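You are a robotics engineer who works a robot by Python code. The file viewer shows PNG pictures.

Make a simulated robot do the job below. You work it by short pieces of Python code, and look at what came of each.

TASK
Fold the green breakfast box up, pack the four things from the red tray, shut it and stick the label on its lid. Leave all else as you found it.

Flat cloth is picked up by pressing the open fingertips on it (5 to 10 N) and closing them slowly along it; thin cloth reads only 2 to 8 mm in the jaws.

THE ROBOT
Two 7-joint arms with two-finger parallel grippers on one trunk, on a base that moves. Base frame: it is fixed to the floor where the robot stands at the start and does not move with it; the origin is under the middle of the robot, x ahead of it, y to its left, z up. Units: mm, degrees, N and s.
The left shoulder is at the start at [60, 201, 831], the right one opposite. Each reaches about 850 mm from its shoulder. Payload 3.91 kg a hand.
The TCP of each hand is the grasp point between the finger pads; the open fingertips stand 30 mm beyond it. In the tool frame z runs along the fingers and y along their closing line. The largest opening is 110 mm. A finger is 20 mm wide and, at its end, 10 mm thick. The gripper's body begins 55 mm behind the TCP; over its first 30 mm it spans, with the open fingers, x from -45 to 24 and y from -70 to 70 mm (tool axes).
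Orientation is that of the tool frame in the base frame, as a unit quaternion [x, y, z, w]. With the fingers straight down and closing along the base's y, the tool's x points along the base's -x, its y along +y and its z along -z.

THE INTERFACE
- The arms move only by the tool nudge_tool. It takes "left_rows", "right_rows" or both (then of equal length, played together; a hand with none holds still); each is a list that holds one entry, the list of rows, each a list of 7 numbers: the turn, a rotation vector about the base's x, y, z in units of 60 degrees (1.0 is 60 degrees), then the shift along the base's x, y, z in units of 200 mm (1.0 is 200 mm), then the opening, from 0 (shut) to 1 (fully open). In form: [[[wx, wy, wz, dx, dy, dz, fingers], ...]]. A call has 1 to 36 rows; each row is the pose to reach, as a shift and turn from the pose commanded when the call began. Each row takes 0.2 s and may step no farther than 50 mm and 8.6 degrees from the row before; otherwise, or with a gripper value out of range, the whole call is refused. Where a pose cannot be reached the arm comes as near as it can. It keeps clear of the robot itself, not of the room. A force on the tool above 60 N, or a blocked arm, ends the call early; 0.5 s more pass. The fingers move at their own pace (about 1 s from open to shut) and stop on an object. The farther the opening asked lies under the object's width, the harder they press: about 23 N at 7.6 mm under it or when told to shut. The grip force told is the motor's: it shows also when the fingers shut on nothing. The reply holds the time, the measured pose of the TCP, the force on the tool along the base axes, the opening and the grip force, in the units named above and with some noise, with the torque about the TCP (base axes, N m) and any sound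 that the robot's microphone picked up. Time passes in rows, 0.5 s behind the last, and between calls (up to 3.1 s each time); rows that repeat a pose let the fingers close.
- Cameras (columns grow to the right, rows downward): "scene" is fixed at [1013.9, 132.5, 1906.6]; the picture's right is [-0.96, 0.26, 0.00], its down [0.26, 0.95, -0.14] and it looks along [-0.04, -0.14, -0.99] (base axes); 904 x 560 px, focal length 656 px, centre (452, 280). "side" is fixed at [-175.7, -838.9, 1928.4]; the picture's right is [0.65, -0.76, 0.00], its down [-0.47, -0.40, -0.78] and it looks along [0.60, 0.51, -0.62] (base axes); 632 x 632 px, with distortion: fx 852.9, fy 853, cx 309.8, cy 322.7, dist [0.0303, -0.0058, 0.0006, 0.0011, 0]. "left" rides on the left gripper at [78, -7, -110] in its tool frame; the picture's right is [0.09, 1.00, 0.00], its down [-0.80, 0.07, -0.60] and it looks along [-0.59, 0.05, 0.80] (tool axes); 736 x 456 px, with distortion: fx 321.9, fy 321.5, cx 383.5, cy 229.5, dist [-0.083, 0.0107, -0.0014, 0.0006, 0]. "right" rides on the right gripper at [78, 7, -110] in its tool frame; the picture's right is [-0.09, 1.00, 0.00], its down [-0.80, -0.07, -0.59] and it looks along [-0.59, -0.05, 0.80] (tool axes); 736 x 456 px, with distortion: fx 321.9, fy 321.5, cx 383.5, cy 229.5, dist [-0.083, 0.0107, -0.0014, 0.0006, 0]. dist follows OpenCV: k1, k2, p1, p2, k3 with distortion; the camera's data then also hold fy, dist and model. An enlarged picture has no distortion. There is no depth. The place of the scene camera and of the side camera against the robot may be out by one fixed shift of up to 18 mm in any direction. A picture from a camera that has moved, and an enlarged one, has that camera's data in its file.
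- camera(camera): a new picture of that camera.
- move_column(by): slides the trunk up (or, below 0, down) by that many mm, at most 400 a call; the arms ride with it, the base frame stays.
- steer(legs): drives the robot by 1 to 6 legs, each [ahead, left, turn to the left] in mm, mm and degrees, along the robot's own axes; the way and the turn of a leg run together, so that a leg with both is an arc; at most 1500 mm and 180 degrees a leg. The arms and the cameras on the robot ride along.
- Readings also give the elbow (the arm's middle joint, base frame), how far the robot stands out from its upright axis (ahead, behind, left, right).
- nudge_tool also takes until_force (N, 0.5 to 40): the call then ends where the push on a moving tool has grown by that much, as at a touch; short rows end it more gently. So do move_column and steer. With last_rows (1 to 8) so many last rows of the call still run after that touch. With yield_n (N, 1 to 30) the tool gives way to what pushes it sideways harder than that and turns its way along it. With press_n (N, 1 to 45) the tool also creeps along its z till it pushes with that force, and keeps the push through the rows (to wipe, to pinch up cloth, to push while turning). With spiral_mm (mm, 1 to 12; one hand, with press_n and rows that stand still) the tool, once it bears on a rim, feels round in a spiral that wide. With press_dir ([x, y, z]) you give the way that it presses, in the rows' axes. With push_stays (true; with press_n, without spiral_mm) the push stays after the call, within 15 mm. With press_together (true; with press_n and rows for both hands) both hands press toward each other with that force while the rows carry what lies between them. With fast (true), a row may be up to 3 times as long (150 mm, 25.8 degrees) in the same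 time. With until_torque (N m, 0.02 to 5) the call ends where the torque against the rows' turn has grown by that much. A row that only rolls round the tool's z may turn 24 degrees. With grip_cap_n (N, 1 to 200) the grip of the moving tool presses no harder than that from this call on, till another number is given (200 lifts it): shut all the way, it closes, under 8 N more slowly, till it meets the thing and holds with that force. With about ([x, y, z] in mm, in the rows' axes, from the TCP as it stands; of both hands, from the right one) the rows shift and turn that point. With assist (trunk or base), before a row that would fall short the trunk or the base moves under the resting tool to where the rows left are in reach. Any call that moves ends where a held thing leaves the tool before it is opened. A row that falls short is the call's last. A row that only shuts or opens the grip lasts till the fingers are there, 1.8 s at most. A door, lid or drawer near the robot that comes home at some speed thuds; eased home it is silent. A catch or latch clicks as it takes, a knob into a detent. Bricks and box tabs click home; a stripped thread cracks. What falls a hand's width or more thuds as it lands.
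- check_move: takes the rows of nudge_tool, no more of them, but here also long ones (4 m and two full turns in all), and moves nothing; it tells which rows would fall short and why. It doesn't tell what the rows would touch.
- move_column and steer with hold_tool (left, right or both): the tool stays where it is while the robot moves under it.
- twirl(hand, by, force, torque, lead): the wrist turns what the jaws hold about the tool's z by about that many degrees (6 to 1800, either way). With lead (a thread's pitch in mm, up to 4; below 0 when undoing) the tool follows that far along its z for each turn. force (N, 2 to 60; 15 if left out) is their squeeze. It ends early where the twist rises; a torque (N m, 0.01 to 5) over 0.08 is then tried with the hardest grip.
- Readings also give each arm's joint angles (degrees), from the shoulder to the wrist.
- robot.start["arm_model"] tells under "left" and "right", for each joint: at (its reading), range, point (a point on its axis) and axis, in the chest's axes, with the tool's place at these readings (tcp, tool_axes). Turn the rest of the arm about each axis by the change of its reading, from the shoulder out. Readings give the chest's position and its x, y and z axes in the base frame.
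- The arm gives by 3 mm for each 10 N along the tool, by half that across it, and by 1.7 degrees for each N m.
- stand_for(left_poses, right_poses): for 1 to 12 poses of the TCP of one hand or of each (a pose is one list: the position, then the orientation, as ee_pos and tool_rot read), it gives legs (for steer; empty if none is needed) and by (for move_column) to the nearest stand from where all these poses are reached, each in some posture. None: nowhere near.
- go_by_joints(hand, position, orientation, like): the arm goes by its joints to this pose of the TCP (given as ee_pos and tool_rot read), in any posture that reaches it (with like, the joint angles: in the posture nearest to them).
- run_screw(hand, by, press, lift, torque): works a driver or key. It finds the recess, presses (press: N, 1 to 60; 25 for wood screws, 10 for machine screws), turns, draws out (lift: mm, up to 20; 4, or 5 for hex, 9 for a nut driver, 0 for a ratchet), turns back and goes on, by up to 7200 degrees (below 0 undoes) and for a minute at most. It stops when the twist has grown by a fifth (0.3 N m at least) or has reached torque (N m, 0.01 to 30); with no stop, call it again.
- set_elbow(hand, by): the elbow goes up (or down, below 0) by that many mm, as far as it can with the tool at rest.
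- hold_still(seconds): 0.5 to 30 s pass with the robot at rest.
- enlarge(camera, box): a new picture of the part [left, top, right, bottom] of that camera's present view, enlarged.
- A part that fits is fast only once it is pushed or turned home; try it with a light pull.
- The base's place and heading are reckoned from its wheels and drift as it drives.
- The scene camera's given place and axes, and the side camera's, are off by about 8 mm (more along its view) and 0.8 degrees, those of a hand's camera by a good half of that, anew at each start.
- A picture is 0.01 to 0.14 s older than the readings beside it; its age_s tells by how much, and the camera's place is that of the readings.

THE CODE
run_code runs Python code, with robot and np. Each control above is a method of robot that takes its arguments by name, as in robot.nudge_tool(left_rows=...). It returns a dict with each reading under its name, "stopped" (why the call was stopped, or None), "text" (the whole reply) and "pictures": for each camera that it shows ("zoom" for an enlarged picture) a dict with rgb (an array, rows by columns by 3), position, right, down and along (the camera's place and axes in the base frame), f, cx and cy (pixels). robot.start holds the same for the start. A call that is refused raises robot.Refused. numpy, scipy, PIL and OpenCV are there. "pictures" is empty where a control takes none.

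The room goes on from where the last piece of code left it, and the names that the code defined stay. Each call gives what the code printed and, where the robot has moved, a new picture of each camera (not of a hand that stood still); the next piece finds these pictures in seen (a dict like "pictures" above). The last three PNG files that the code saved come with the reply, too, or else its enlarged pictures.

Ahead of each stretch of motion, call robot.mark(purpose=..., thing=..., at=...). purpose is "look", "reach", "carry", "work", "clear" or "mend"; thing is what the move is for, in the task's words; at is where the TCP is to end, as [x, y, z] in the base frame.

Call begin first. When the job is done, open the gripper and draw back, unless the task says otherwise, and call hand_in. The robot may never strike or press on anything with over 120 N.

Request:
begin()

```text
The code runs in /workdir/runs/start0.
time_s: 0.0
left_ee_pos: [482.0, 165.2, 1031.3]
left_tool_rot: [0.0, 1.0, 0.0, -0.001]
left_wrist_force: [0.4, 0.6, -0.2]
left_ft_torque: [0.0, 0.02, 0.05]
left_opening: 109.9
left_finger_force: 0.0
left_joint angles: [-22.6, 26.1, -0.2, 51.7, -19.5, 109.0, 17.1]
left_elbow: [195.7, 252.0, 1137.8]
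right_ee_pos: [414.6, -163.3, 975.6]
right_tool_rot: [0.0, 1.0, 0.0, -0.001]
right_wrist_force: [1.0, 0.3, -0.3]
right_ft_torque: [0.0, 0.02, 0.02]
right_opening: 110.1
right_finger_force: 0.0
right_joint angles: [-19.0, 12.8, 6.2, 79.8, -19.6, 96.0, 24.5]
right_elbow: [134.2, -293.9, 1150.5]
trunk travel left (down, up): [-275.0, 315.0]
robot x, y, heading: [-0.2, -3.3, 0.0]
stands out: [528.0, 287.0, 324.0, 367.0]
chest position: [1.5, 0.5, 830.4]
chest axes: [[1.0, 0.0, -0.0017], [0.0, 1.0, 0.0001], [0.0017, -0.0001, 1.0]]
at 0 s; pictures: scene, right, left, side
```

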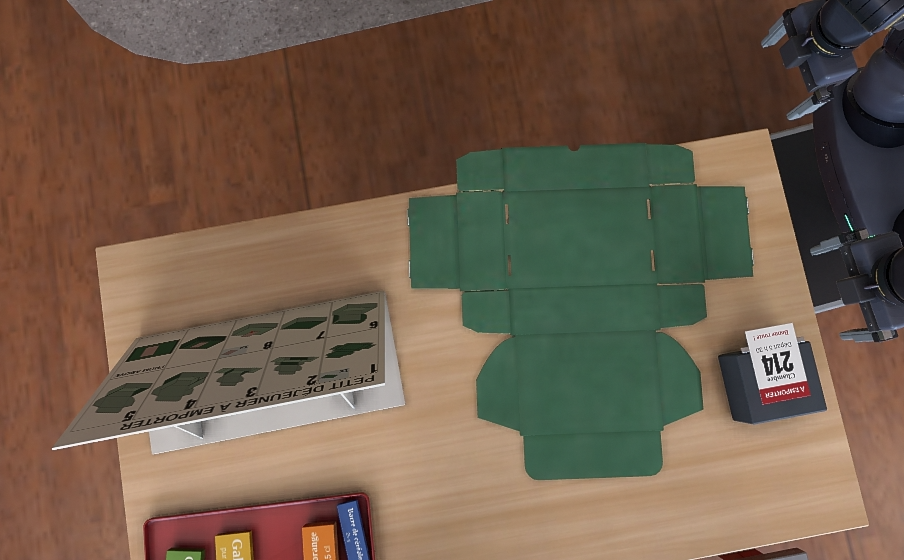

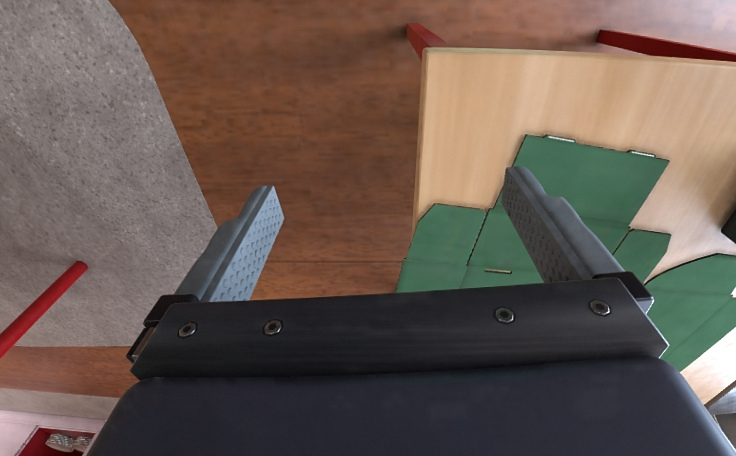

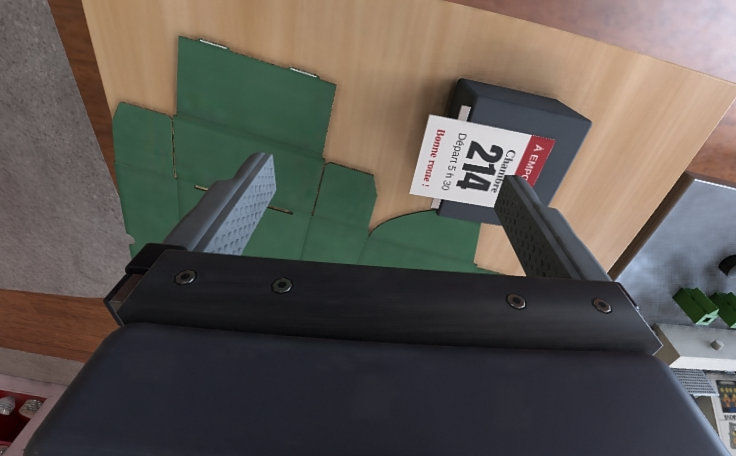

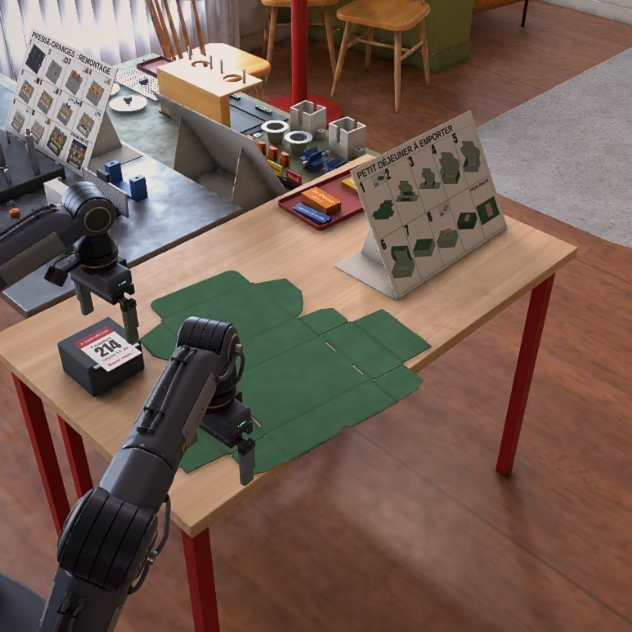

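```python
import numpy as np, cv2
from PIL import Image
print(robot.start.keys())
for k,v in robot.start['pictures'].items(): print(k,{a:b for a,b in v.items() if a!='rgb'})
r=robot.enlarge(camera='side',box=[345,105,515,300]); Image.fromarray(r['pictures']['zoom']['rgb']).save('a.png'); print(r['text'])
r=robot.enlarge(camera='scene',box=[40,280,410,460]); Image.fromarray(r['pictures']['zoom']['rgb'][::-1,::-1]).save('b.png')
r=robot.enlarge(camera='scene',box=[390,120,790,490]); Image.fromarray(r['pictures']['zoom']['rgb']).save('c.png')
print(robot.start['arm_model'])
```

```text
dict_keys(['stopped', 'text', 'time_s', 'left_ee_pos', 'left_tool_rot', 'left_wrist_force', 'left_ft_torque', 'left_opening', 'left_finger_force', 'left_joint angles', 'left_elbow', 'right_ee_pos', 'right_tool_rot', 'right_wrist_force', 'right_ft_torque', 'right_opening', 'right_finger_force', 'right_joint angles', 'right_elbow', 'trunk travel left (down, up)', 'robot x, y, heading', 'stands out', 'chest position', 'chest axes', 'pictures', 'arm_model'])
scene {'position': array([1013.9,  132.5, 1906.6]), 'right': array([-0.9646,  0.2636,  0.    ]), 'down': array([ 0.2609,  0.955 , -0.1409]), 'along': array([-0.0371, -0.1359, -0.99  ]), 'f': 655.5, 'cx': 452.0, 'cy': 280.0, 'age_s': 0.13}
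right {'position': array([ 337. , -154.9, 1086.2]), 'right': array([ 8.89e-02,  9.96e-01, -5.00e-04]), 'down': array([ 0.8021, -0.0713,  0.593 ]), 'along': array([ 0.5906, -0.0531, -0.8052]), 'f': 321.9, 'cx': 383.5, 'cy': 229.5, 'fy': 321.5, 'dist': array([-0.083 ,  0.0107, -0.0014,  0.0006,  0.    ]), 'model': 'radial', 'age_s': 0.128}
left {'position': array([ 403.7,  157. , 1141.7]), 'right': array([-0.0887,  0.996 ,  0.    ]), 'down': array([0.8014, 0.0714, 0.5939]), 'along': array([ 0.5914,  0.0527, -0.8046]), 'f': 321.9, 'cx': 383.5, 'cy': 229.5, 'fy': 321.5, 'dist': array([-0.083 ,  0.0107, -0.0014,  0.0006,  0.    ]), 'model': 'radial', 'age_s': 0.118}
side {'position': array([-175.7, -838.9, 1928.4]), 'right': array([ 0.646 , -0.7633,  0.    ]), 'down': array([-0.4732, -0.4004, -0.7847]), 'along': array([ 0.599 ,  0.5069, -0.6199]), 'f': 852.9, 'cx': 309.8, 'cy': 322.7, 'fy': 853.0, 'dist': array([ 0.0303, -0.0058,  0.0006,  0.0011,  0.    ]), 'model': 'radial', 'age_s': 0.121}
3.25 times; it has an f, cx and cy of its own
{'left': {'at': [-22.57, 26.11, -0.21, 51.73, -19.51, 108.96, 17.08], 'range': [[-129.0, 129.0], [-84.0, 118.0], [-147.0, 147.0], [2.0, 152.0], [-164.0, 164.0], [-115.0, 115.0], [-172.0, 172.0]], 'point': [[58.8, 146.3, -150.9], [58.6, 201.5, 0.3], [99.6, 216.6, 91.8], [195.4, 251.9, 305.2], [285.6, 224.2, 337.9], [477.2, 165.3, 407.3], [477.4, 165.3, 337.3]], 'axis': [[-0.0016, 0.343, 0.9394], [0.3844, 0.8674, -0.316], [-0.4049, -0.1493, -0.9021], [0.3813, 0.8692, -0.315], [-0.9033, 0.2777, -0.3272], [0.2936, 0.9559, 0.0007], [-0.0024, 0.0, 1.0]], 'slides': [False, False, False, False, False, False, False], 'tcp': [477.7, 165.3, 202.3], 'tool_axes': [[-1.0, 0.0, -0.0024], [0.0, 1.0, 0.0], [0.0024, 0.0, -1.0]]}, 'right': {'at': [-19.0, 12.75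, 6.2, 79.79, -19.57, 95.99, 24.53], 'range': [[-129.0, 129.0], [-84.0, 118.0], [-147.0, 147.0], [2.0, 152.0], [-164.0, 164.0], [-115.0, 115.0], [-172.0, 172.0]], 'point': [[58.8, -146.2, -150.8], [58.6, -201.3, 0.3], [79.6, -228.4, 95.8], [128.6, -291.5, 318.5], [218.9, -250.3, 329.1], [410.8, -162.7, 351.7], [410.9, -162.7, 281.7]], 'axis': [[0.0016, 0.3428, -0.9394], [-0.3261, 0.8882, 0.3236], [0.2071, -0.2669, 0.9412], [-0.4239, 0.8426, 0.3322], [0.9045, 0.4131, 0.1064], [-0.4153, 0.9097, -0.0009], [0.0023, 0.0, -1.0]], 'slides': [False, False, False, False, False, False, False], 'tcp': [411.2, -162.7, 146.7], 'tool_axes': [[-1.0, -0.0001, -0.0023], [-0.0001, 1.0, 0.0], [0.0023, 0.0, -1.0]]}}
at 0 s; pictures: a.png, b.png, c.png
```

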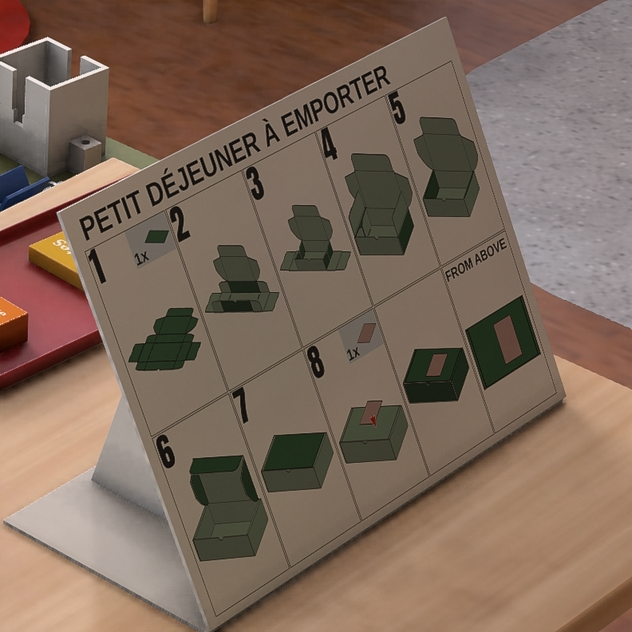

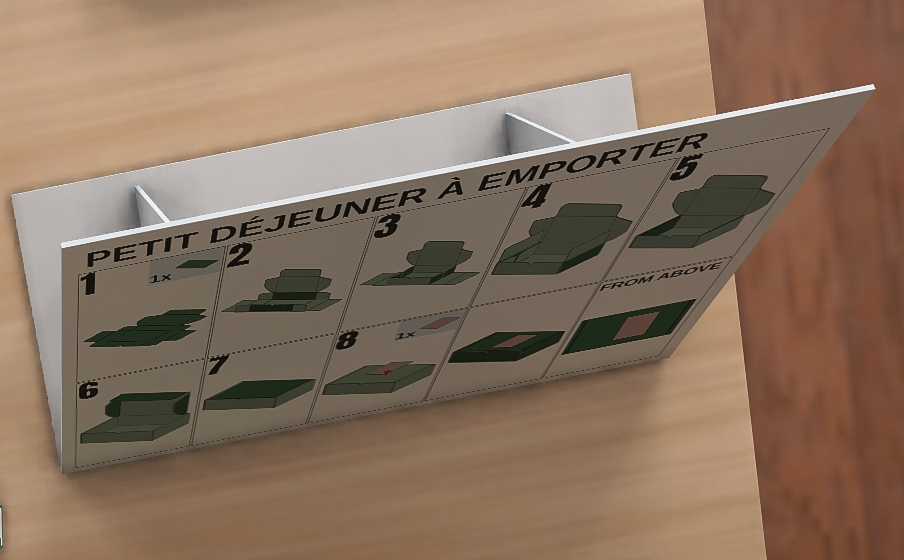

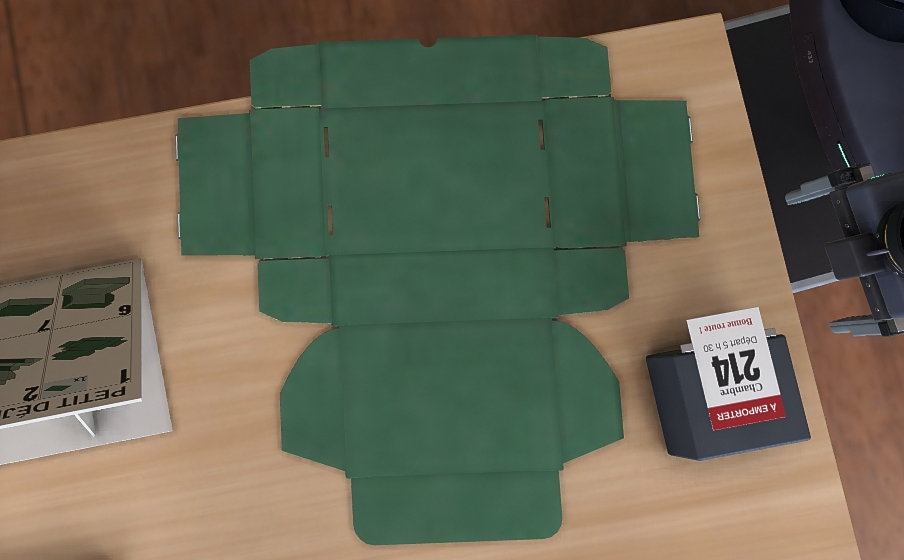

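```python
def zoom(cam,box,name=None,flip=False):
    r=robot.enlarge(camera=cam,box=box); p=r['pictures']['zoom']
    if name: Image.fromarray(p['rgb'][::-1,::-1] if flip else p['rgb']).save(name)
    return p
zoom('side',[365,140,450,225],'a.png')
zoom('side',[425,125,500,200],'b.png')
zoom('side',[380,185,505,295],'c.png');
```

```text
at 0 s; pictures: a.png, b.png, c.png
```

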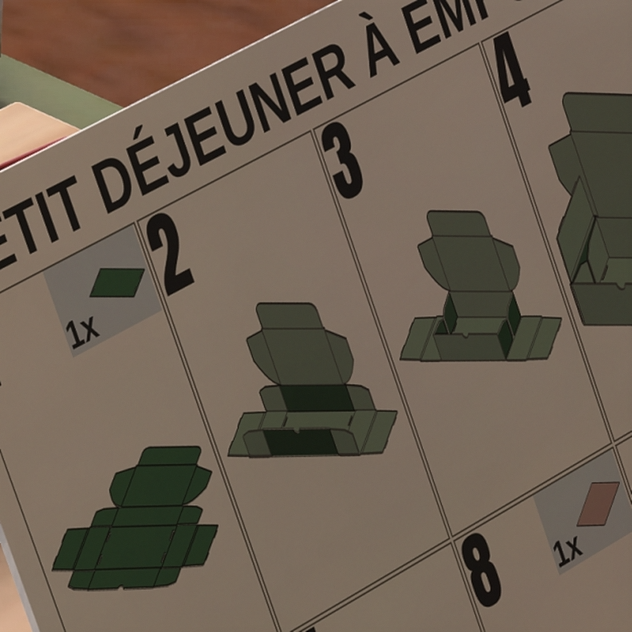

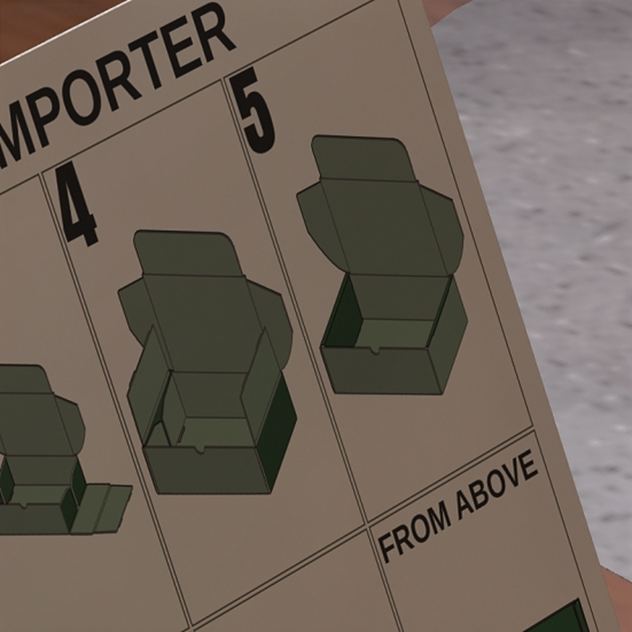

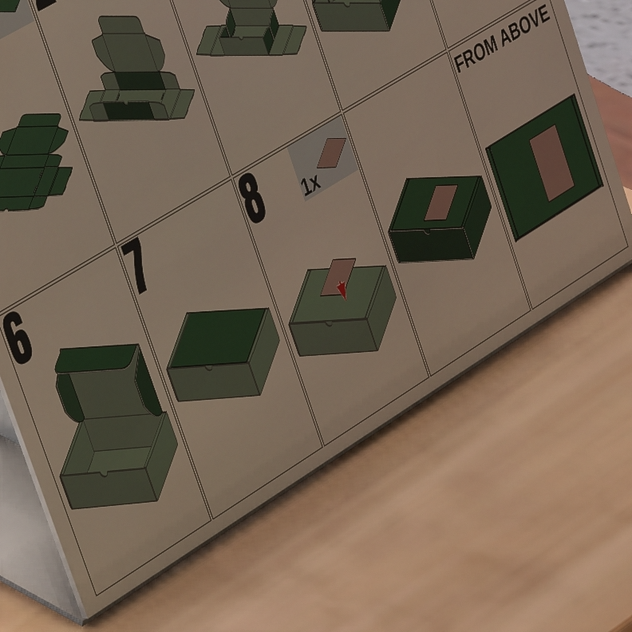

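```python
zoom('scene',[205,335,385,400],'a.png',True)
zoom('scene',[80,355,230,425],'b.png',True)
zoom('scene',[120,295,385,370],'c.png',True);
```

```text
at 0 s; pictures: a.png, b.png, c.png
```

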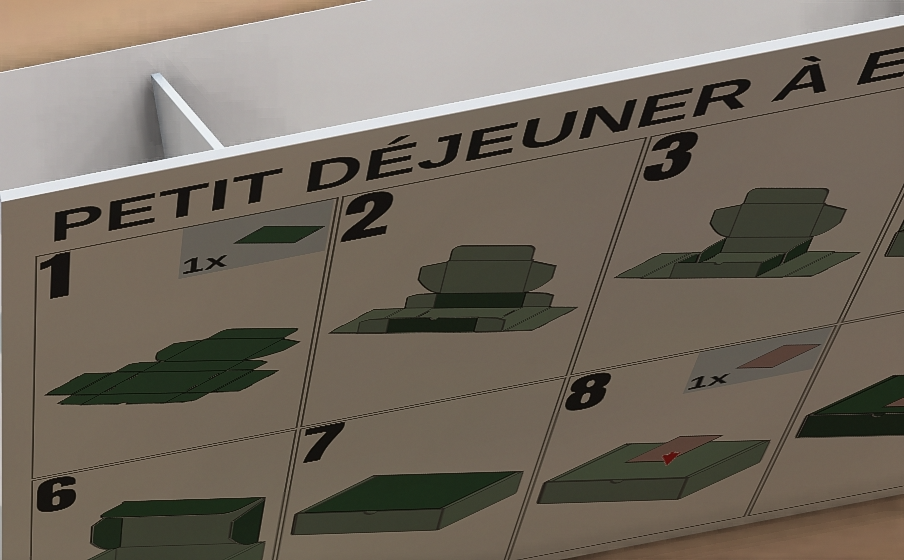

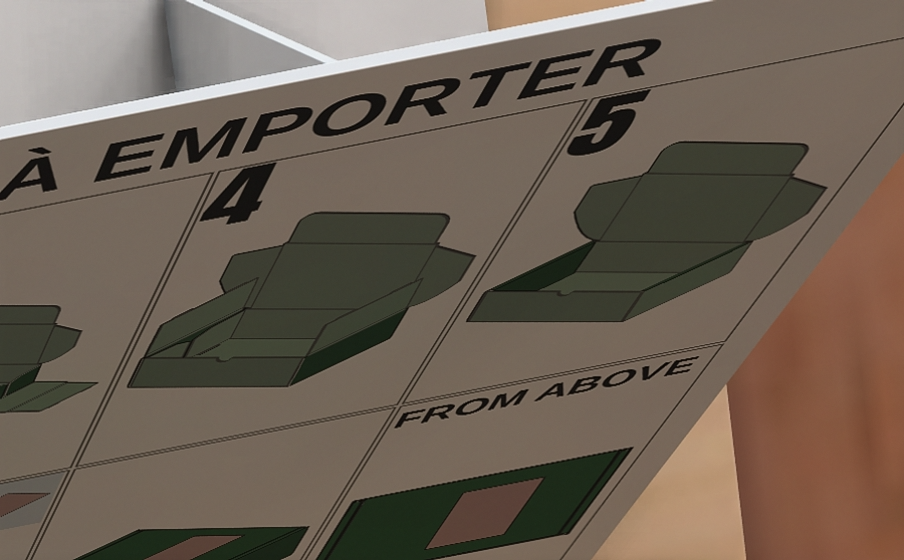

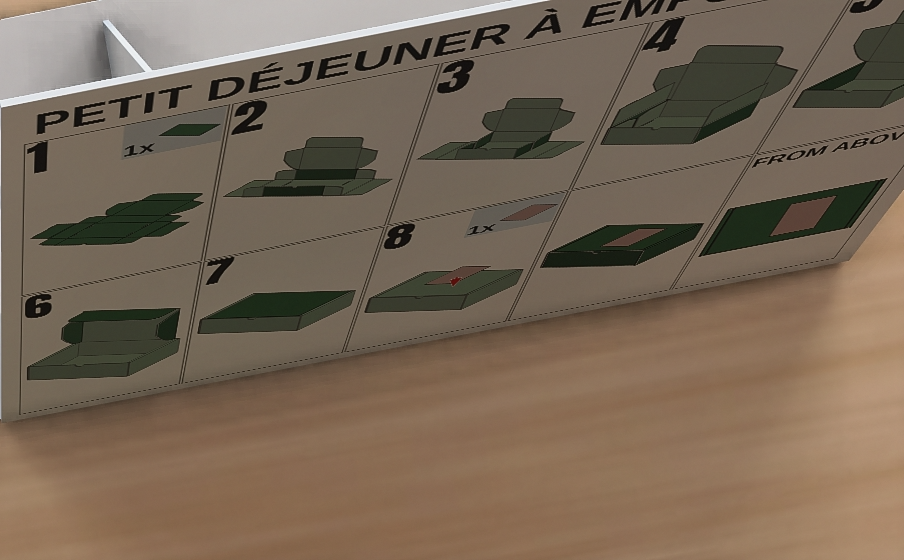

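```python
zoom('scene',[130,470,390,560],'a.png',True)
zoom('side',[270,150,390,240],'b.png')
zoom('side',[45,290,175,420],'c.png');
```

```text
at 0 s; pictures: a.png, b.png, c.png
```

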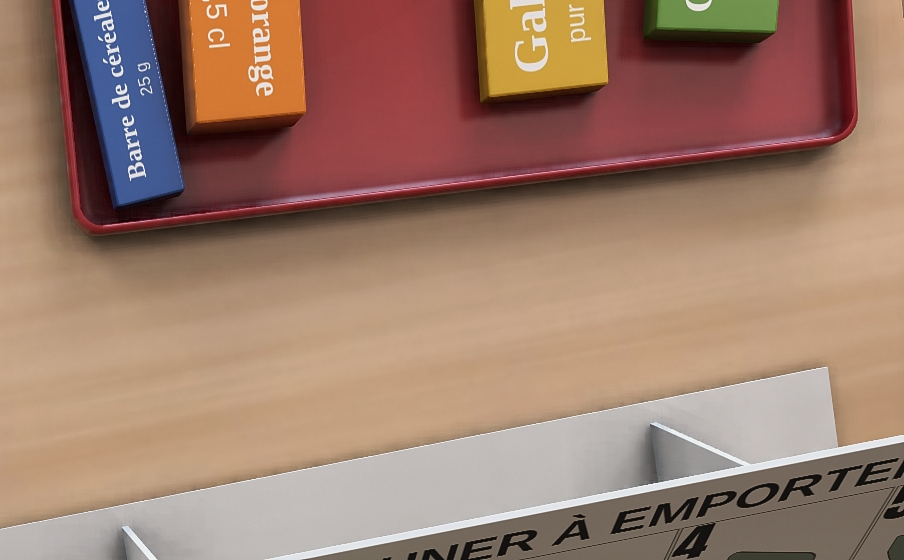

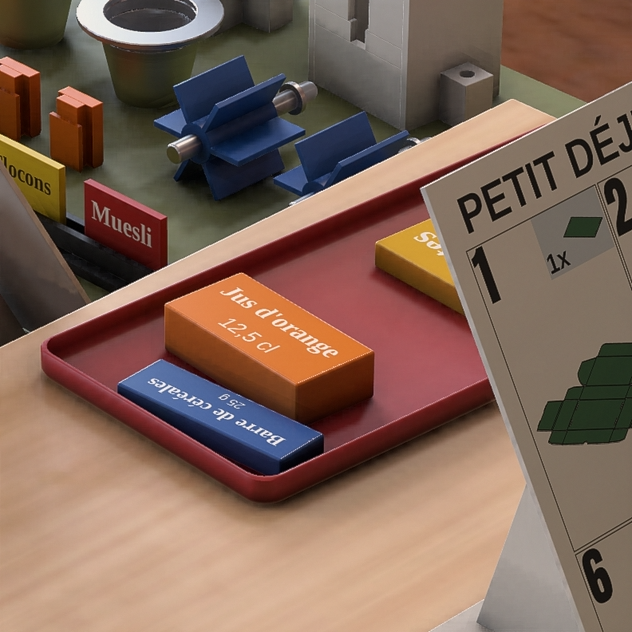

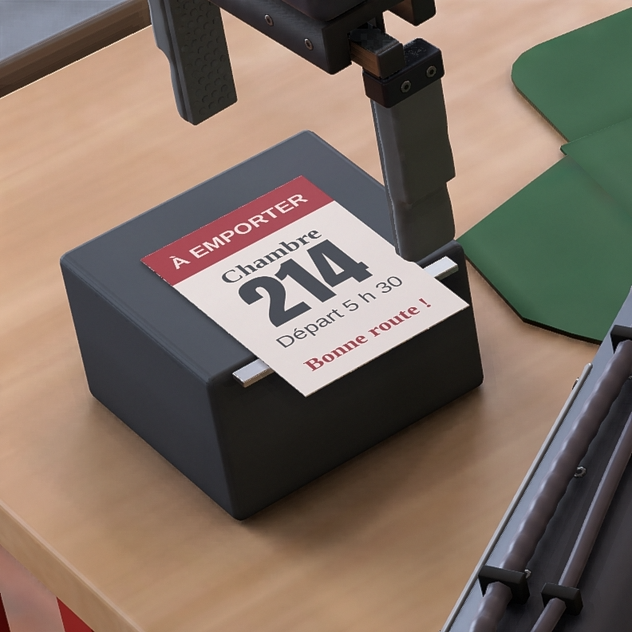

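```python
from scipy.spatial.transform import Rotation as Rot
np.set_printoptions(precision=1,suppress=True,linewidth=160)
def ray(p,u,v):
    fy=p.get('fy',p['f'])
    if p.get('dist') is not None:
        K=np.array([[p['f'],0,p['cx']],[0,fy,p['cy']],[0,0,1]])
        x,y=cv2.undistortPointsIter(np.array([[[u,v]]],float),K,np.array(p['dist'],float),None,None,(3,50,1e-9))[0,0]
    else: x,y=(u-p['cx'])/p['f'],(v-p['cy'])/fy
    d=np.array(p['right'])*x+np.array(p['down'])*y+np.array(p['along'])
    return np.array(p['position'],float),d/np.linalg.norm(d)
def onz(p,u,v,z):
    o,d=ray(p,u,v); return o+d*(z-o[2])/d[2]
def tri(*obs):
    A=np.zeros((3,3));b=np.zeros(3);R=[]
    for p,u,v in obs:
        o,d=ray(p,u,v);M=np.eye(3)-np.outer(d,d);A+=M;b+=M@o;R.append((o,M))
    X=np.linalg.solve(A,b); return X,np.array([np.linalg.norm(M@(X-o)) for o,M in R])
def proj(p,X):
    X=np.atleast_2d(np.array(X,float))-p['position']
    c=np.stack([X@p['right'],X@p['down'],X@p['along']],1)
    x=c[:,0]/c[:,2];y=c[:,1]/c[:,2]
    if p.get('dist') is not None:
        k1,k2,p1,p2,k3=p['dist'];r2=x*x+y*y;f=1+k1*r2+k2*r2**2+k3*r2**3
        x,y=x*f+2*p1*x*y+p2*(r2+2*x*x),y*f+p1*(r2+2*y*y)+2*p2*x*y
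    return np.stack([p['f']*x+p['cx'],p.get('fy',p['f'])*y+p['cy']],1)
P0=robot.start['pictures']
S,D,Lc,Rc=P0['scene'],P0['side'],P0['left'],P0['right']
print('table corner near right',tri((S,768,129),(D,193,528),(Rc,427,49)))
print('far right',tri((S,97,248),(D,577,252)))
print('near left',tri((S,868,526),(D,-3,353)))
print('inner corner1',tri((S,745,186),(Lc,179,36),(Rc,526,135)),tri((Lc,179,36),(Rc,526,135)))
print('inner corner2',tri((S,752,276),(Lc,336,84),(Rc,669,160)),tri((Lc,336,84),(Rc,669,160)))
print('far inner',tri((S,411,287),(D,394,309)),tri((S,409,198),(D,431,345)))
print('label',tri((S,745,331),(Lc,410,194),(D,141.5,353)),tri((S,793,323),(Lc,430,115),(D,108,371.5)))
zS=zoom('scene',[400,135,600,345],'a.png');zS2=zoom('scene',[570,135,770,345],'b.png');zS3=zoom('scene',[460,300,720,490],'c.png')
```

```text
table corner near right (array([ 371.6, -127.3,  813.3]), array([1.6, 1.1, 2.5]))
far right (array([1540.4, -228. ,  799.9]), array([6.9, 6.9]))
near left (array([431.7, 540.1, 785.7]), array([13.1, 13.1]))
inner corner1 (array([443.9, -37.5, 808.7]), array([5.7, 5.8, 3. ])) (array([445.7, -34.5, 804.6]), array([2.9, 2.9]))
inner corner2 (array([479.5, 113. , 807.4]), array([4. , 4.5, 2.2])) (array([479.8, 115.8, 806.1]), array([2.7, 2.7]))
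far inner (array([1047.5,  -30.3,  814.8]), array([7.9, 7.9])) (array([1003.9, -169. ,  818.4]), array([4.5, 4.5]))
label (array([554.1, 193.2, 884.6]), array([3.9, 3.8, 3.4])) (array([479.2, 199.5, 886.9]), array([2.7, 2.9, 2.2]))
at 0 s; pictures: a.png, b.png, c.png
```

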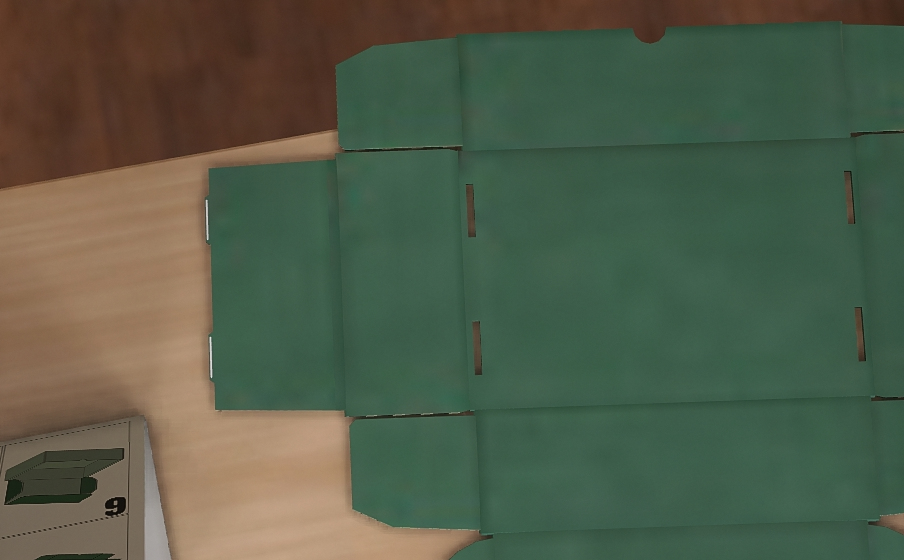

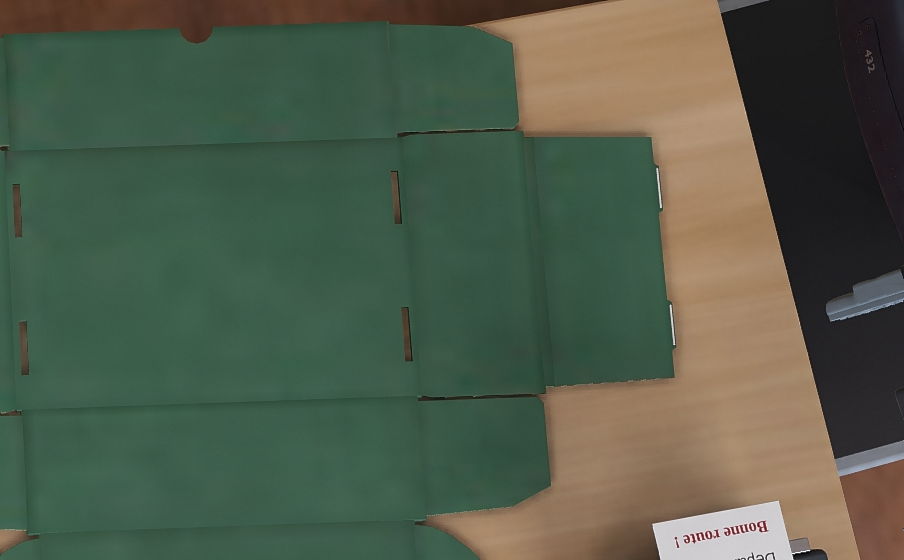

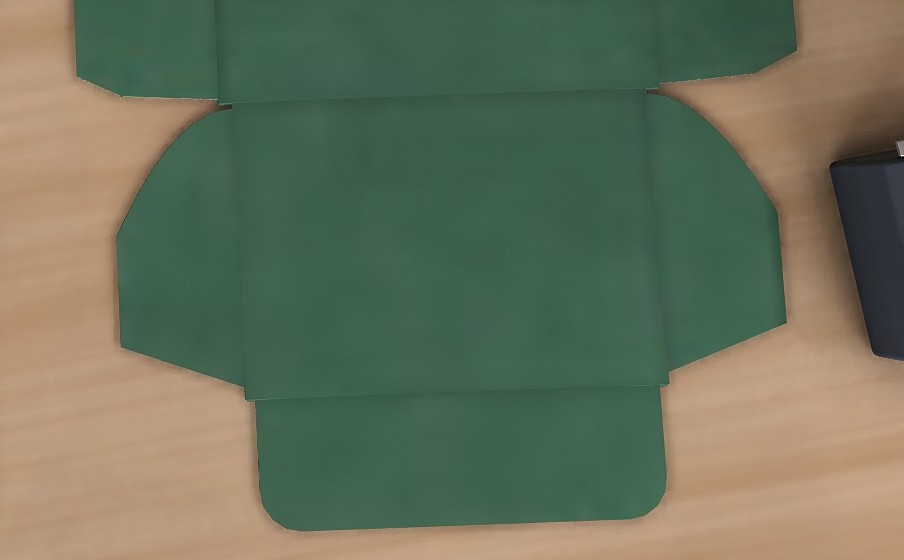

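```python
Z=809
def W(p,u,v,z=None): return onz(p,u,v,Z if z is None else z)
c=[W(zS,461,152),W(zS2,402,138),W(zS2,421,396),W(zS,473,410)]
print(c)
C=np.mean(c,0); ex=(c[0]-c[1]+c[3]-c[2]);ex/=np.linalg.norm(ex); ey=np.array([-ex[1],ex[0],0]); print(C,ex,np.degrees(np.arctan2(ex[1],ex[0])))
def B(X): return np.array([(X-C)@ex,(X-C)@ey])
for n,p,pts in [('floor',zS,[(461,152),(473,410),(851,138),(872,396)]),('front',zS,[(458,35),(842,22),(634,30),(666,29),(650,44)]),('ear',zS,[(458,39),(373,46),(336,64),(338,149),(458,146)]),('side',zS,[(337,153),(346,415),(330,160),(339,410),(209,168),(216,410),(205,199),(206,241),(209,336),(210,379)]),('slots',zS,[(467,184),(474,184),(476,237),(473,321),(482,375)]),('backear',zS,[(352,419),(353,509),(392,527),(478,529),(481,535),(868,520)]),
 ('side2',zS2,[(523,131),(546,392),(535,137),(553,385),(652,137),(674,378),(660,167),(676,346),(391,171),(398,171),(401,223),(402,307),(412,361)]),
 ('lid',zS3,[(219,103),(659,89),(232,104),(647,90),(246,400),(669,384),(255,401),(660,386),(300,531),(630,519),(116,238),(121,348),(243,386),(217,111),(185,130),(150,176),(778,212),(787,322),(669,371)])]:
    print(n,[tuple(np.round(B(W(p,*q)),1).tolist()) for q in pts])
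print('table',[ (W(S,*q,806), B(W(S,*q,806))) for q in [(768,129),(97,248),(868,526),(127,559)]])
print('card',[ (W(S,*q,806), B(W(S,*q,806))) for q in [(386,292),(404,405),(153,453),(139,337)]])
print('card top',tri((S,385,385),(D,360.5,161.5)),tri((S,53,448),(D,464.5,110)))
print('disp',[ (W(S,*q,880), B(W(S,*q,880))) for q in [(727,354),(810,341),(827,410),(745,422)]])
print('tray',[ (W(S,*q,820), B(W(S,*q,820))) for q in [(368,492),(144,521)]])
```

```text
[array([ 846.9, -142.7,  809. ]), array([598.2, -84.4, 809. ]), array([637.9,  79.5, 809. ]), array([885.7,  21.1, 809. ])]
[742.2 -31.6 809. ] [ 1.  -0.2  0. ] -13.230891150990669
floor [(127.4, -84.1), (127.7, 84.1), (-125.3, -84.4), (-125.5, 84.3)]
front [(125.7, -162.8), (-125.6, -162.6), (10.6, -162.1), (-10.3, -162.0), (0.8, -152.2)]
ear [(125.8, -160.1), (181.4, -157.3), (206.0, -146.0), (206.8, -89.0), (129.1, -88.2)]
side [(207.5, -86.3), (208.1, 84.4), (212.2, -81.9), (212.4, 81.1), (290.5, -79.3), (290.2, 78.3), (293.6, -58.9), (293.7, -31.2), (293.4, 30.7), (293.5, 58.3)]
slots [(124.5, -62.8), (120.0, -62.6), (120.4, -27.7), (124.9, 27.0), (120.9, 62.0)]
backear [(204.4, 87.1), (206.0, 144.0), (181.9, 156.2), (128.1, 159.4), (126.4, 163.2), (-116.7, 162.5)]
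side2 [(-206.8, -86.2), (-206.3, 84.6), (-214.2, -81.9), (-211.2, 80.3), (-289.9, -79.2), (-288.3, 78.6), (-293.1, -59.1), (-291.6, 58.1), (-119.3, -62.7), (-123.8, -62.5), (-123.1, -28.1), (-119.4, 26.7), (-123.0, 61.7)]
lid [(126.3, 162.1), (-123.7, 163.1), (118.9, 162.9), (-116.9, 163.4), (119.3, 327.0), (-116.1, 326.7), (114.3, 327.7), (-111.0, 327.6), (93.1, 398.3), (-88.7, 398.5), (187.7, 235.6), (187.4, 296.2), (120.5, 319.3), (127.6, 166.5), (146.2, 176.6), (167.2, 201.7), (-185.1, 234.5), (-184.6, 295.3), (-116.7, 319.7)]
table [(array([ 367.7, -130.5,  806. ]), array([-341.9, -182. ])), (array([1542.9, -231.6,  806. ]), array([825.3, -11.4])), (array([432. , 543.9, 806. ]), array([-433.6,  489.2])), (array([1592.7,  279.1,  806. ]), array([756.8, 497.2]))]
card [(array([1085.8,  -28.2,  806. ]), array([333.7,  81.9])), (array([1104. ,  161.6,  806. ]), array([308. , 270.9])), (array([1519.4,  128.1,  806. ]), array([720. , 333.4])), (array([1503.9,  -63.8,  806. ]), array([748.8, 143. ]))]
card top (array([1102.5,  117.4, 1094.2]), array([9.2, 9.2])) (array([1505.1,   97. , 1077.8]), array([8.6, 8.6]))
disp [(array([593.1, 216.7, 880. ]), array([-202. ,  207.6])), (array([461.6, 231.7, 880. ]), array([-333.4,  192.1])), (array([472.1, 338.5, 880. ]), array([-347.6,  298.5])), (array([599.7, 322.4, 880. ]), array([-219.7,  312. ]))]
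tray [(array([1193.2,  278.5,  820. ]), array([368.1, 405.2])), (array([1548. ,  227.8,  820. ]), array([725. , 436.9]))]
at 0 s; pictures: none, as the robot has not moved
```

```python
print('pole',onz(Rc,82,266,0),'legs',onz(Rc,411,27,0),onz(Rc,602,38,0), 'far leg',onz(D,503,472,0))
print('carpet',onz(S,190,63,0),onz(S,480,2,0))
zoom('side',[130,250,450,500],'a.png');zoom('right',[0,0,736,456],'b.png'); zoom('left',[100,20,400,270],'c.png')
import inspect
print([m for m in dir(robot) if not m.startswith('_')])
```

```text
pole [ 1229.1 -1749.6     0. ] legs [407.4 -81.1   0. ] [470.2 501.8   0. ] far leg [1511.9 -164.2    0. ]
carpet [1543.6 -994.1    0. ] [ 626.6 -953.1    0. ]
['Refused', 'start']
at 0 s; pictures: a.png, b.png, c.png
```

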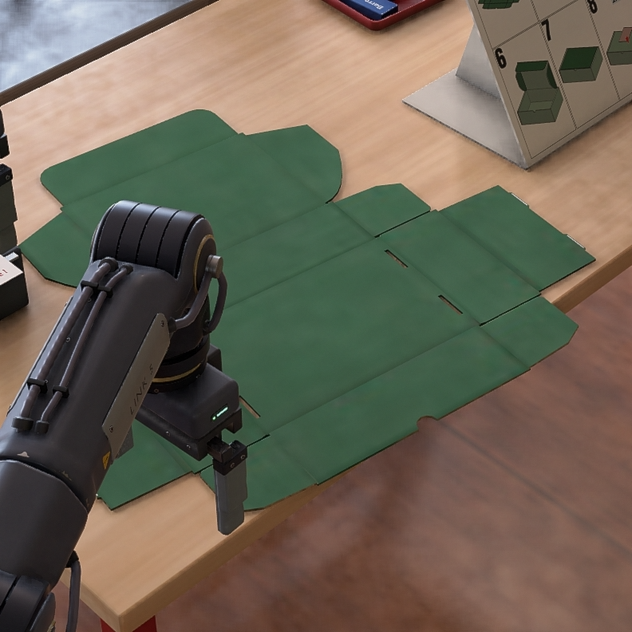

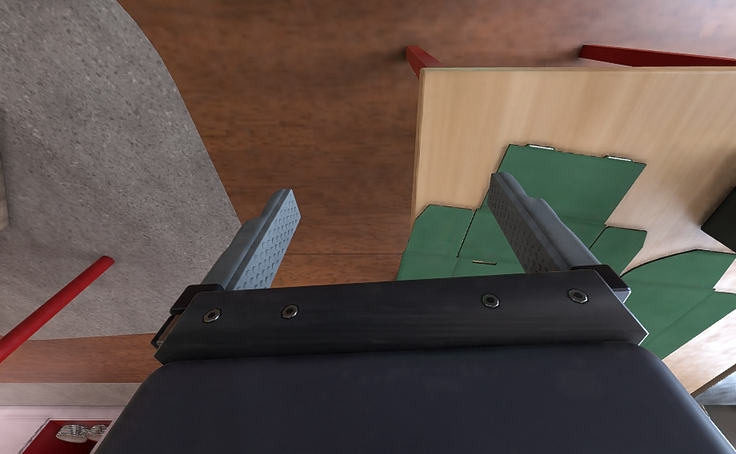

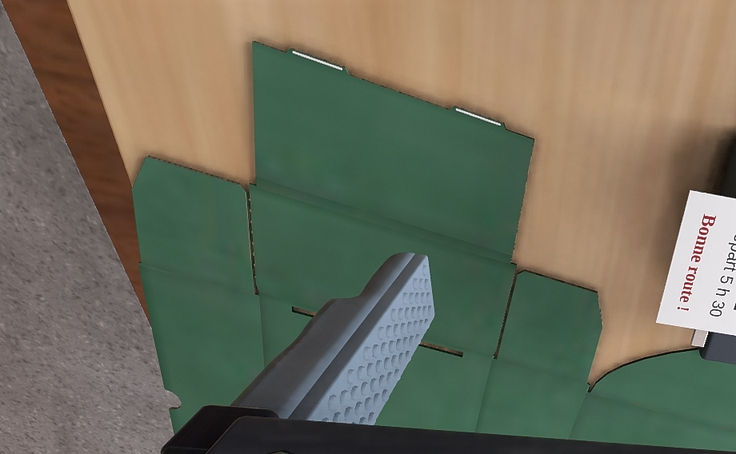

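```python
z0={}
z0['Llabel']=zoom('left',[400,60,610,240]); z0['Lblank']=zoom('left',[100,20,400,270]); z0['Rblank']=zoom('right',[390,110,736,330])
z0['Slabel']=zoom('scene',[705,310,845,435]); z0['Dlabel']=zoom('side',[45,290,175,420])
def show(r,keys=('left','right')):
    s='t=%.1f stopped=%s'%(r['time_s'],r['stopped'])
    for h in keys:
        s+='\n %s p=%s F=%s T=%s open=%.1f gf=%.1f q=%s'%(h[0],r[h+'_ee_pos'],r[h+'_wrist_force'],r[h+'_ft_torque'],r[h+'_opening'],r[h+'_finger_force'],np.round(r[h+'_joint angles']).astype(int).tolist())
    print(s)
tgt=C[:2]-500*ey[:2]; th=np.radians(76.8); print(tgt)
robot.mark(purpose='reach',thing='green breakfast box',at=[float(C[0]),float(C[1]),1250.])
r=robot.move_column(by=230)
d=tgt-np.array([0,-303.]); a=-th/2
v=np.array([[np.cos(a),-np.sin(a)],[np.sin(a),np.cos(a)]])@d*(th/2)/np.sin(th/2); print(v)
r=robot.steer(legs=[[0,-300,0],[float(v[0]),float(v[1]),76.8]])
print(r['text']); last=r
```

```text
[ 627.7 -518.3]
[ 386.5 -602.8]
time_s: 8.9
left_ee_pos: [562.7, 8.6, 1262.3]
left_tool_rot: [-0.629, 0.777, 0.0, -0.001]
left_wrist_force: [0.0, 0.1, 0.5]
left_ft_torque: [0.01, 0.02, 0.0]
left_opening: 109.9
left_finger_force: 0.1
left_joint angles: [-22.7, 26.2, -0.2, 51.1, -19.6, 109.6, 17.1]
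left_elbow: [418.8, -251.4, 1363.1]
right_ee_pos: [868.1, -126.1, 1206.1]
right_tool_rot: [-0.629, 0.777, -0.001, 0.0]
right_wrist_force: [-0.7, 0.2, 0.7]
right_ft_torque: [-0.03, 0.02, -0.04]
right_opening: 110.1
right_finger_force: 0.1
right_joint angles: [-19.3, 12.7, 6.0, 79.4, -19.5, 96.4, 24.5]
right_elbow: [934.2, -429.2, 1375.8]
trunk travel left (down, up): [-503.0, 87.0]
robot x, y, heading: [624.6, -492.6, 77.9]
stands out: [527.0, 287.0, 324.0, 366.0]
chest position: [623.6, -495.6, 1058.0]
chest axes: [[0.2087, 0.978, -0.0014], [-0.978, 0.2087, -0.0003], [0.0, 0.0014, 1.0]]
cut short: leg 2
at 9 s; pictures: scene, right, left, side, 022_zoom.png, 023_zoom.png, 024_zoom.png
```

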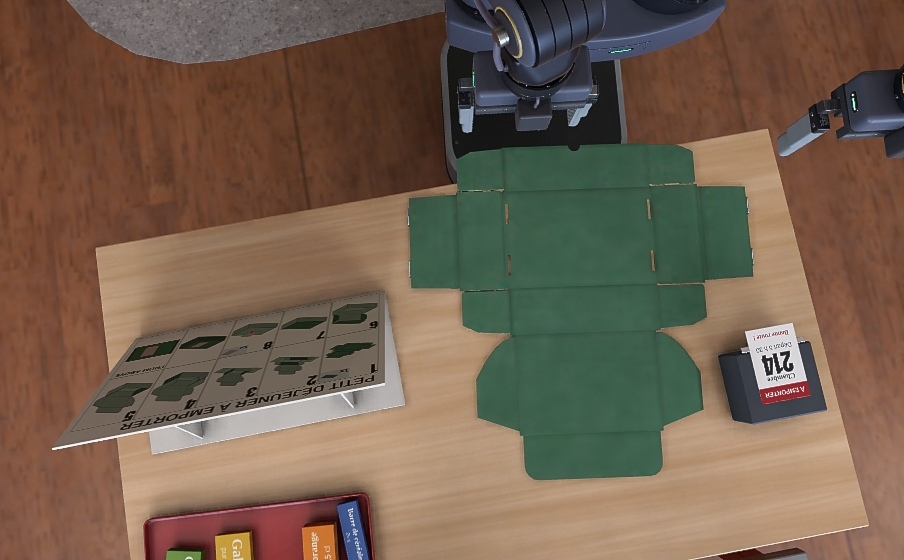

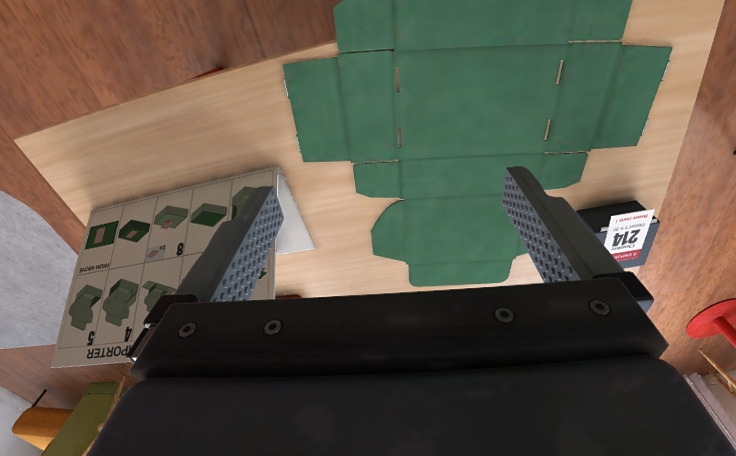

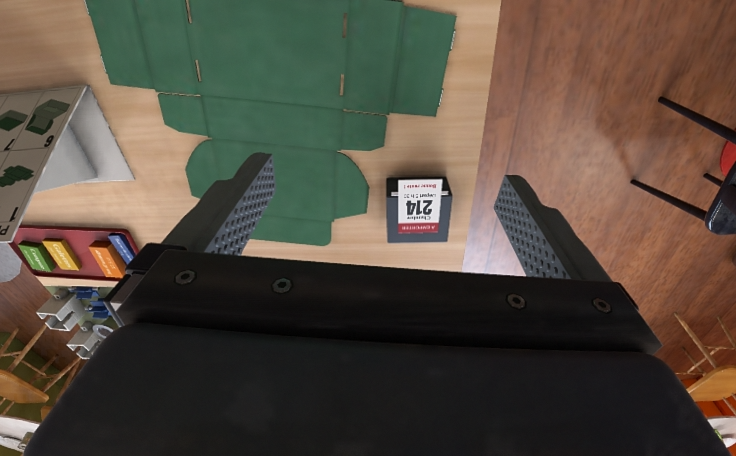

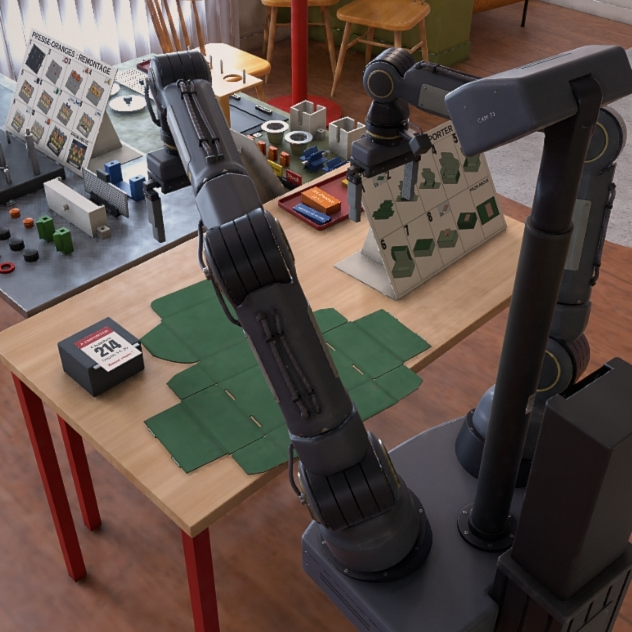

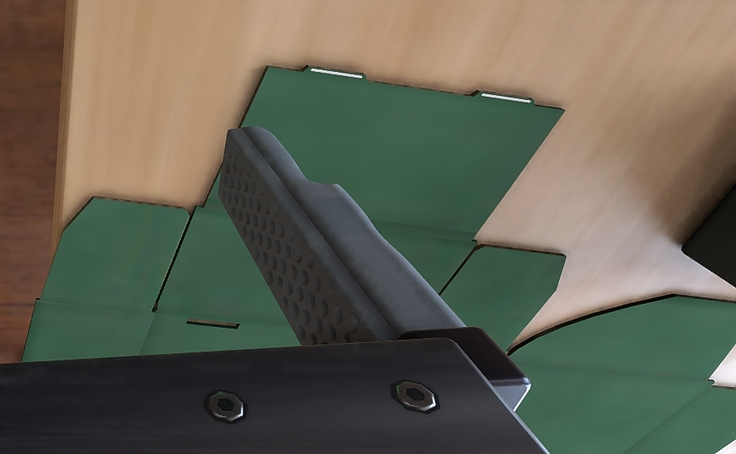

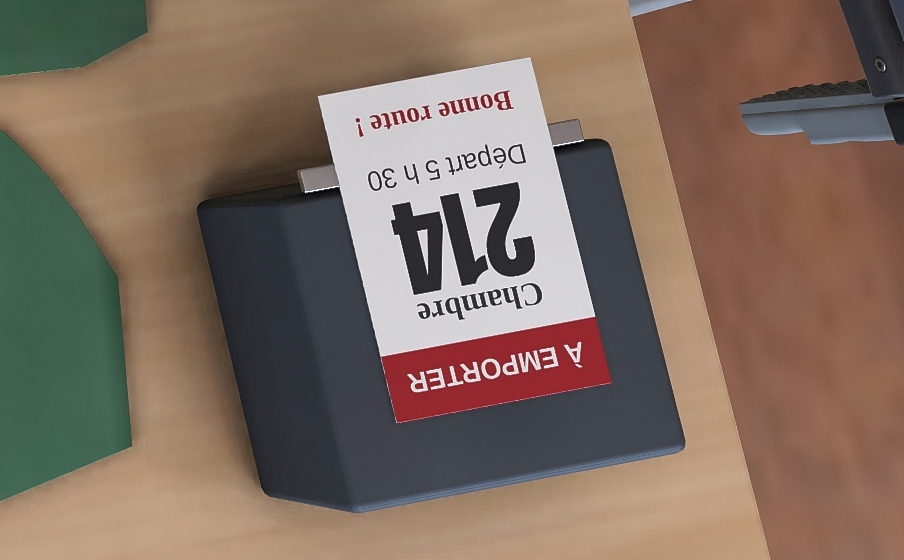

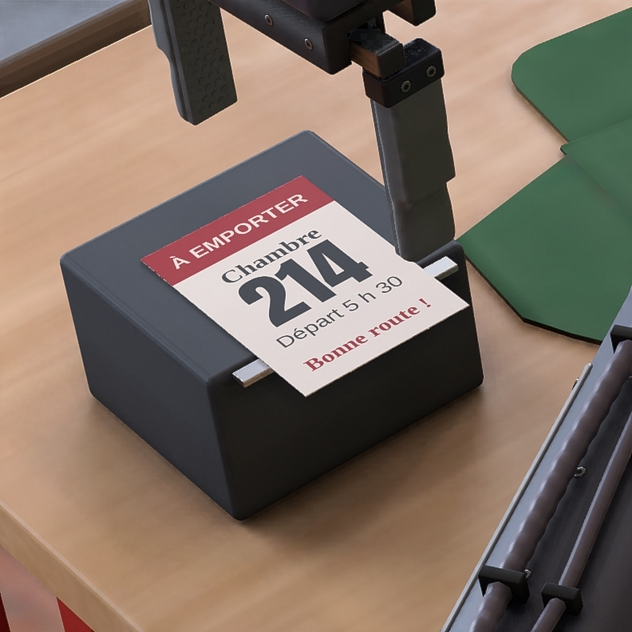

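```python
print(r['stopped'],{k:v for k,v in r.items() if k not in('text','pictures') and not k.startswith(('left','right'))})
P1={k:seen[k] for k in ('scene','side','left','right')}; R1=r
z1={}
z1['Sl']=zoom('scene',[754,60,904,170],'a.png'); z1['Sr']=zoom('scene',[450,55,610,155],'b.png'); z1['Dr']=zoom('side',[335,125,445,235],'c.png')
```

```text
None {'stopped': None, 'time_s': 8.9, 'trunk travel left (down, up)': [-503.0, 87.0], 'robot x, y, heading': [624.6, -492.6, 77.9], 'stands out': [527.0, 287.0, 324.0, 366.0], 'chest position': [623.6, -495.6, 1058.0], 'chest axes': [[0.2087, 0.978, -0.0014], [-0.978, 0.2087, -0.0003], [0.0, 0.0014, 1.0]], 'cut short': 'leg 2'}
at 9 s; pictures: a.png, b.png, c.png
```

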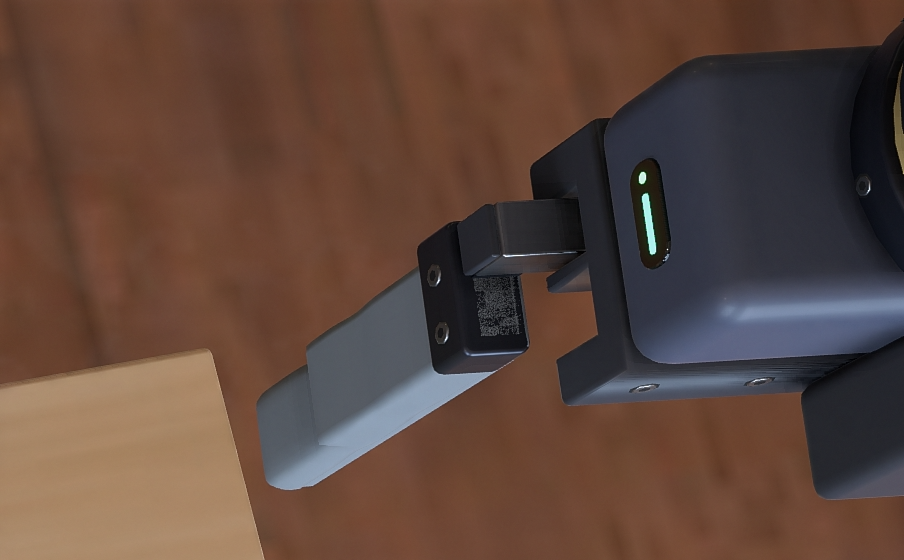

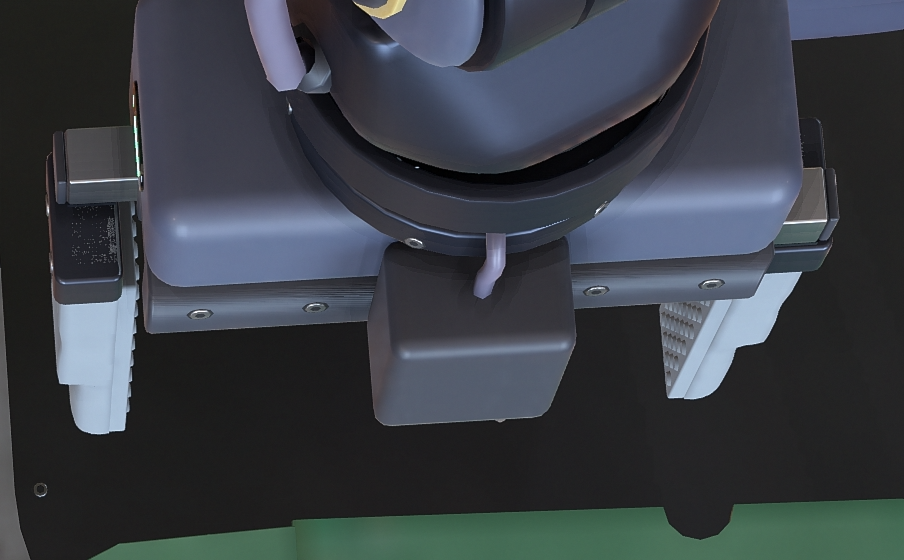

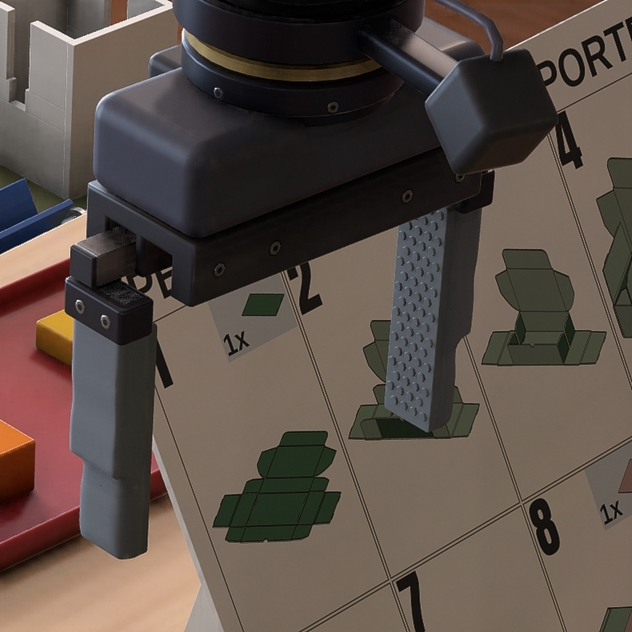

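```python
z1['Dl']=zoom('side',[120,145,225,250],'a.png'); z1['Lf']=zoom('left',[220,110,560,320],'b.png'); z1['Rf']=zoom('right',[220,110,560,320],'c.png')
```

```text
at 9 s; pictures: a.png, b.png, c.png
```

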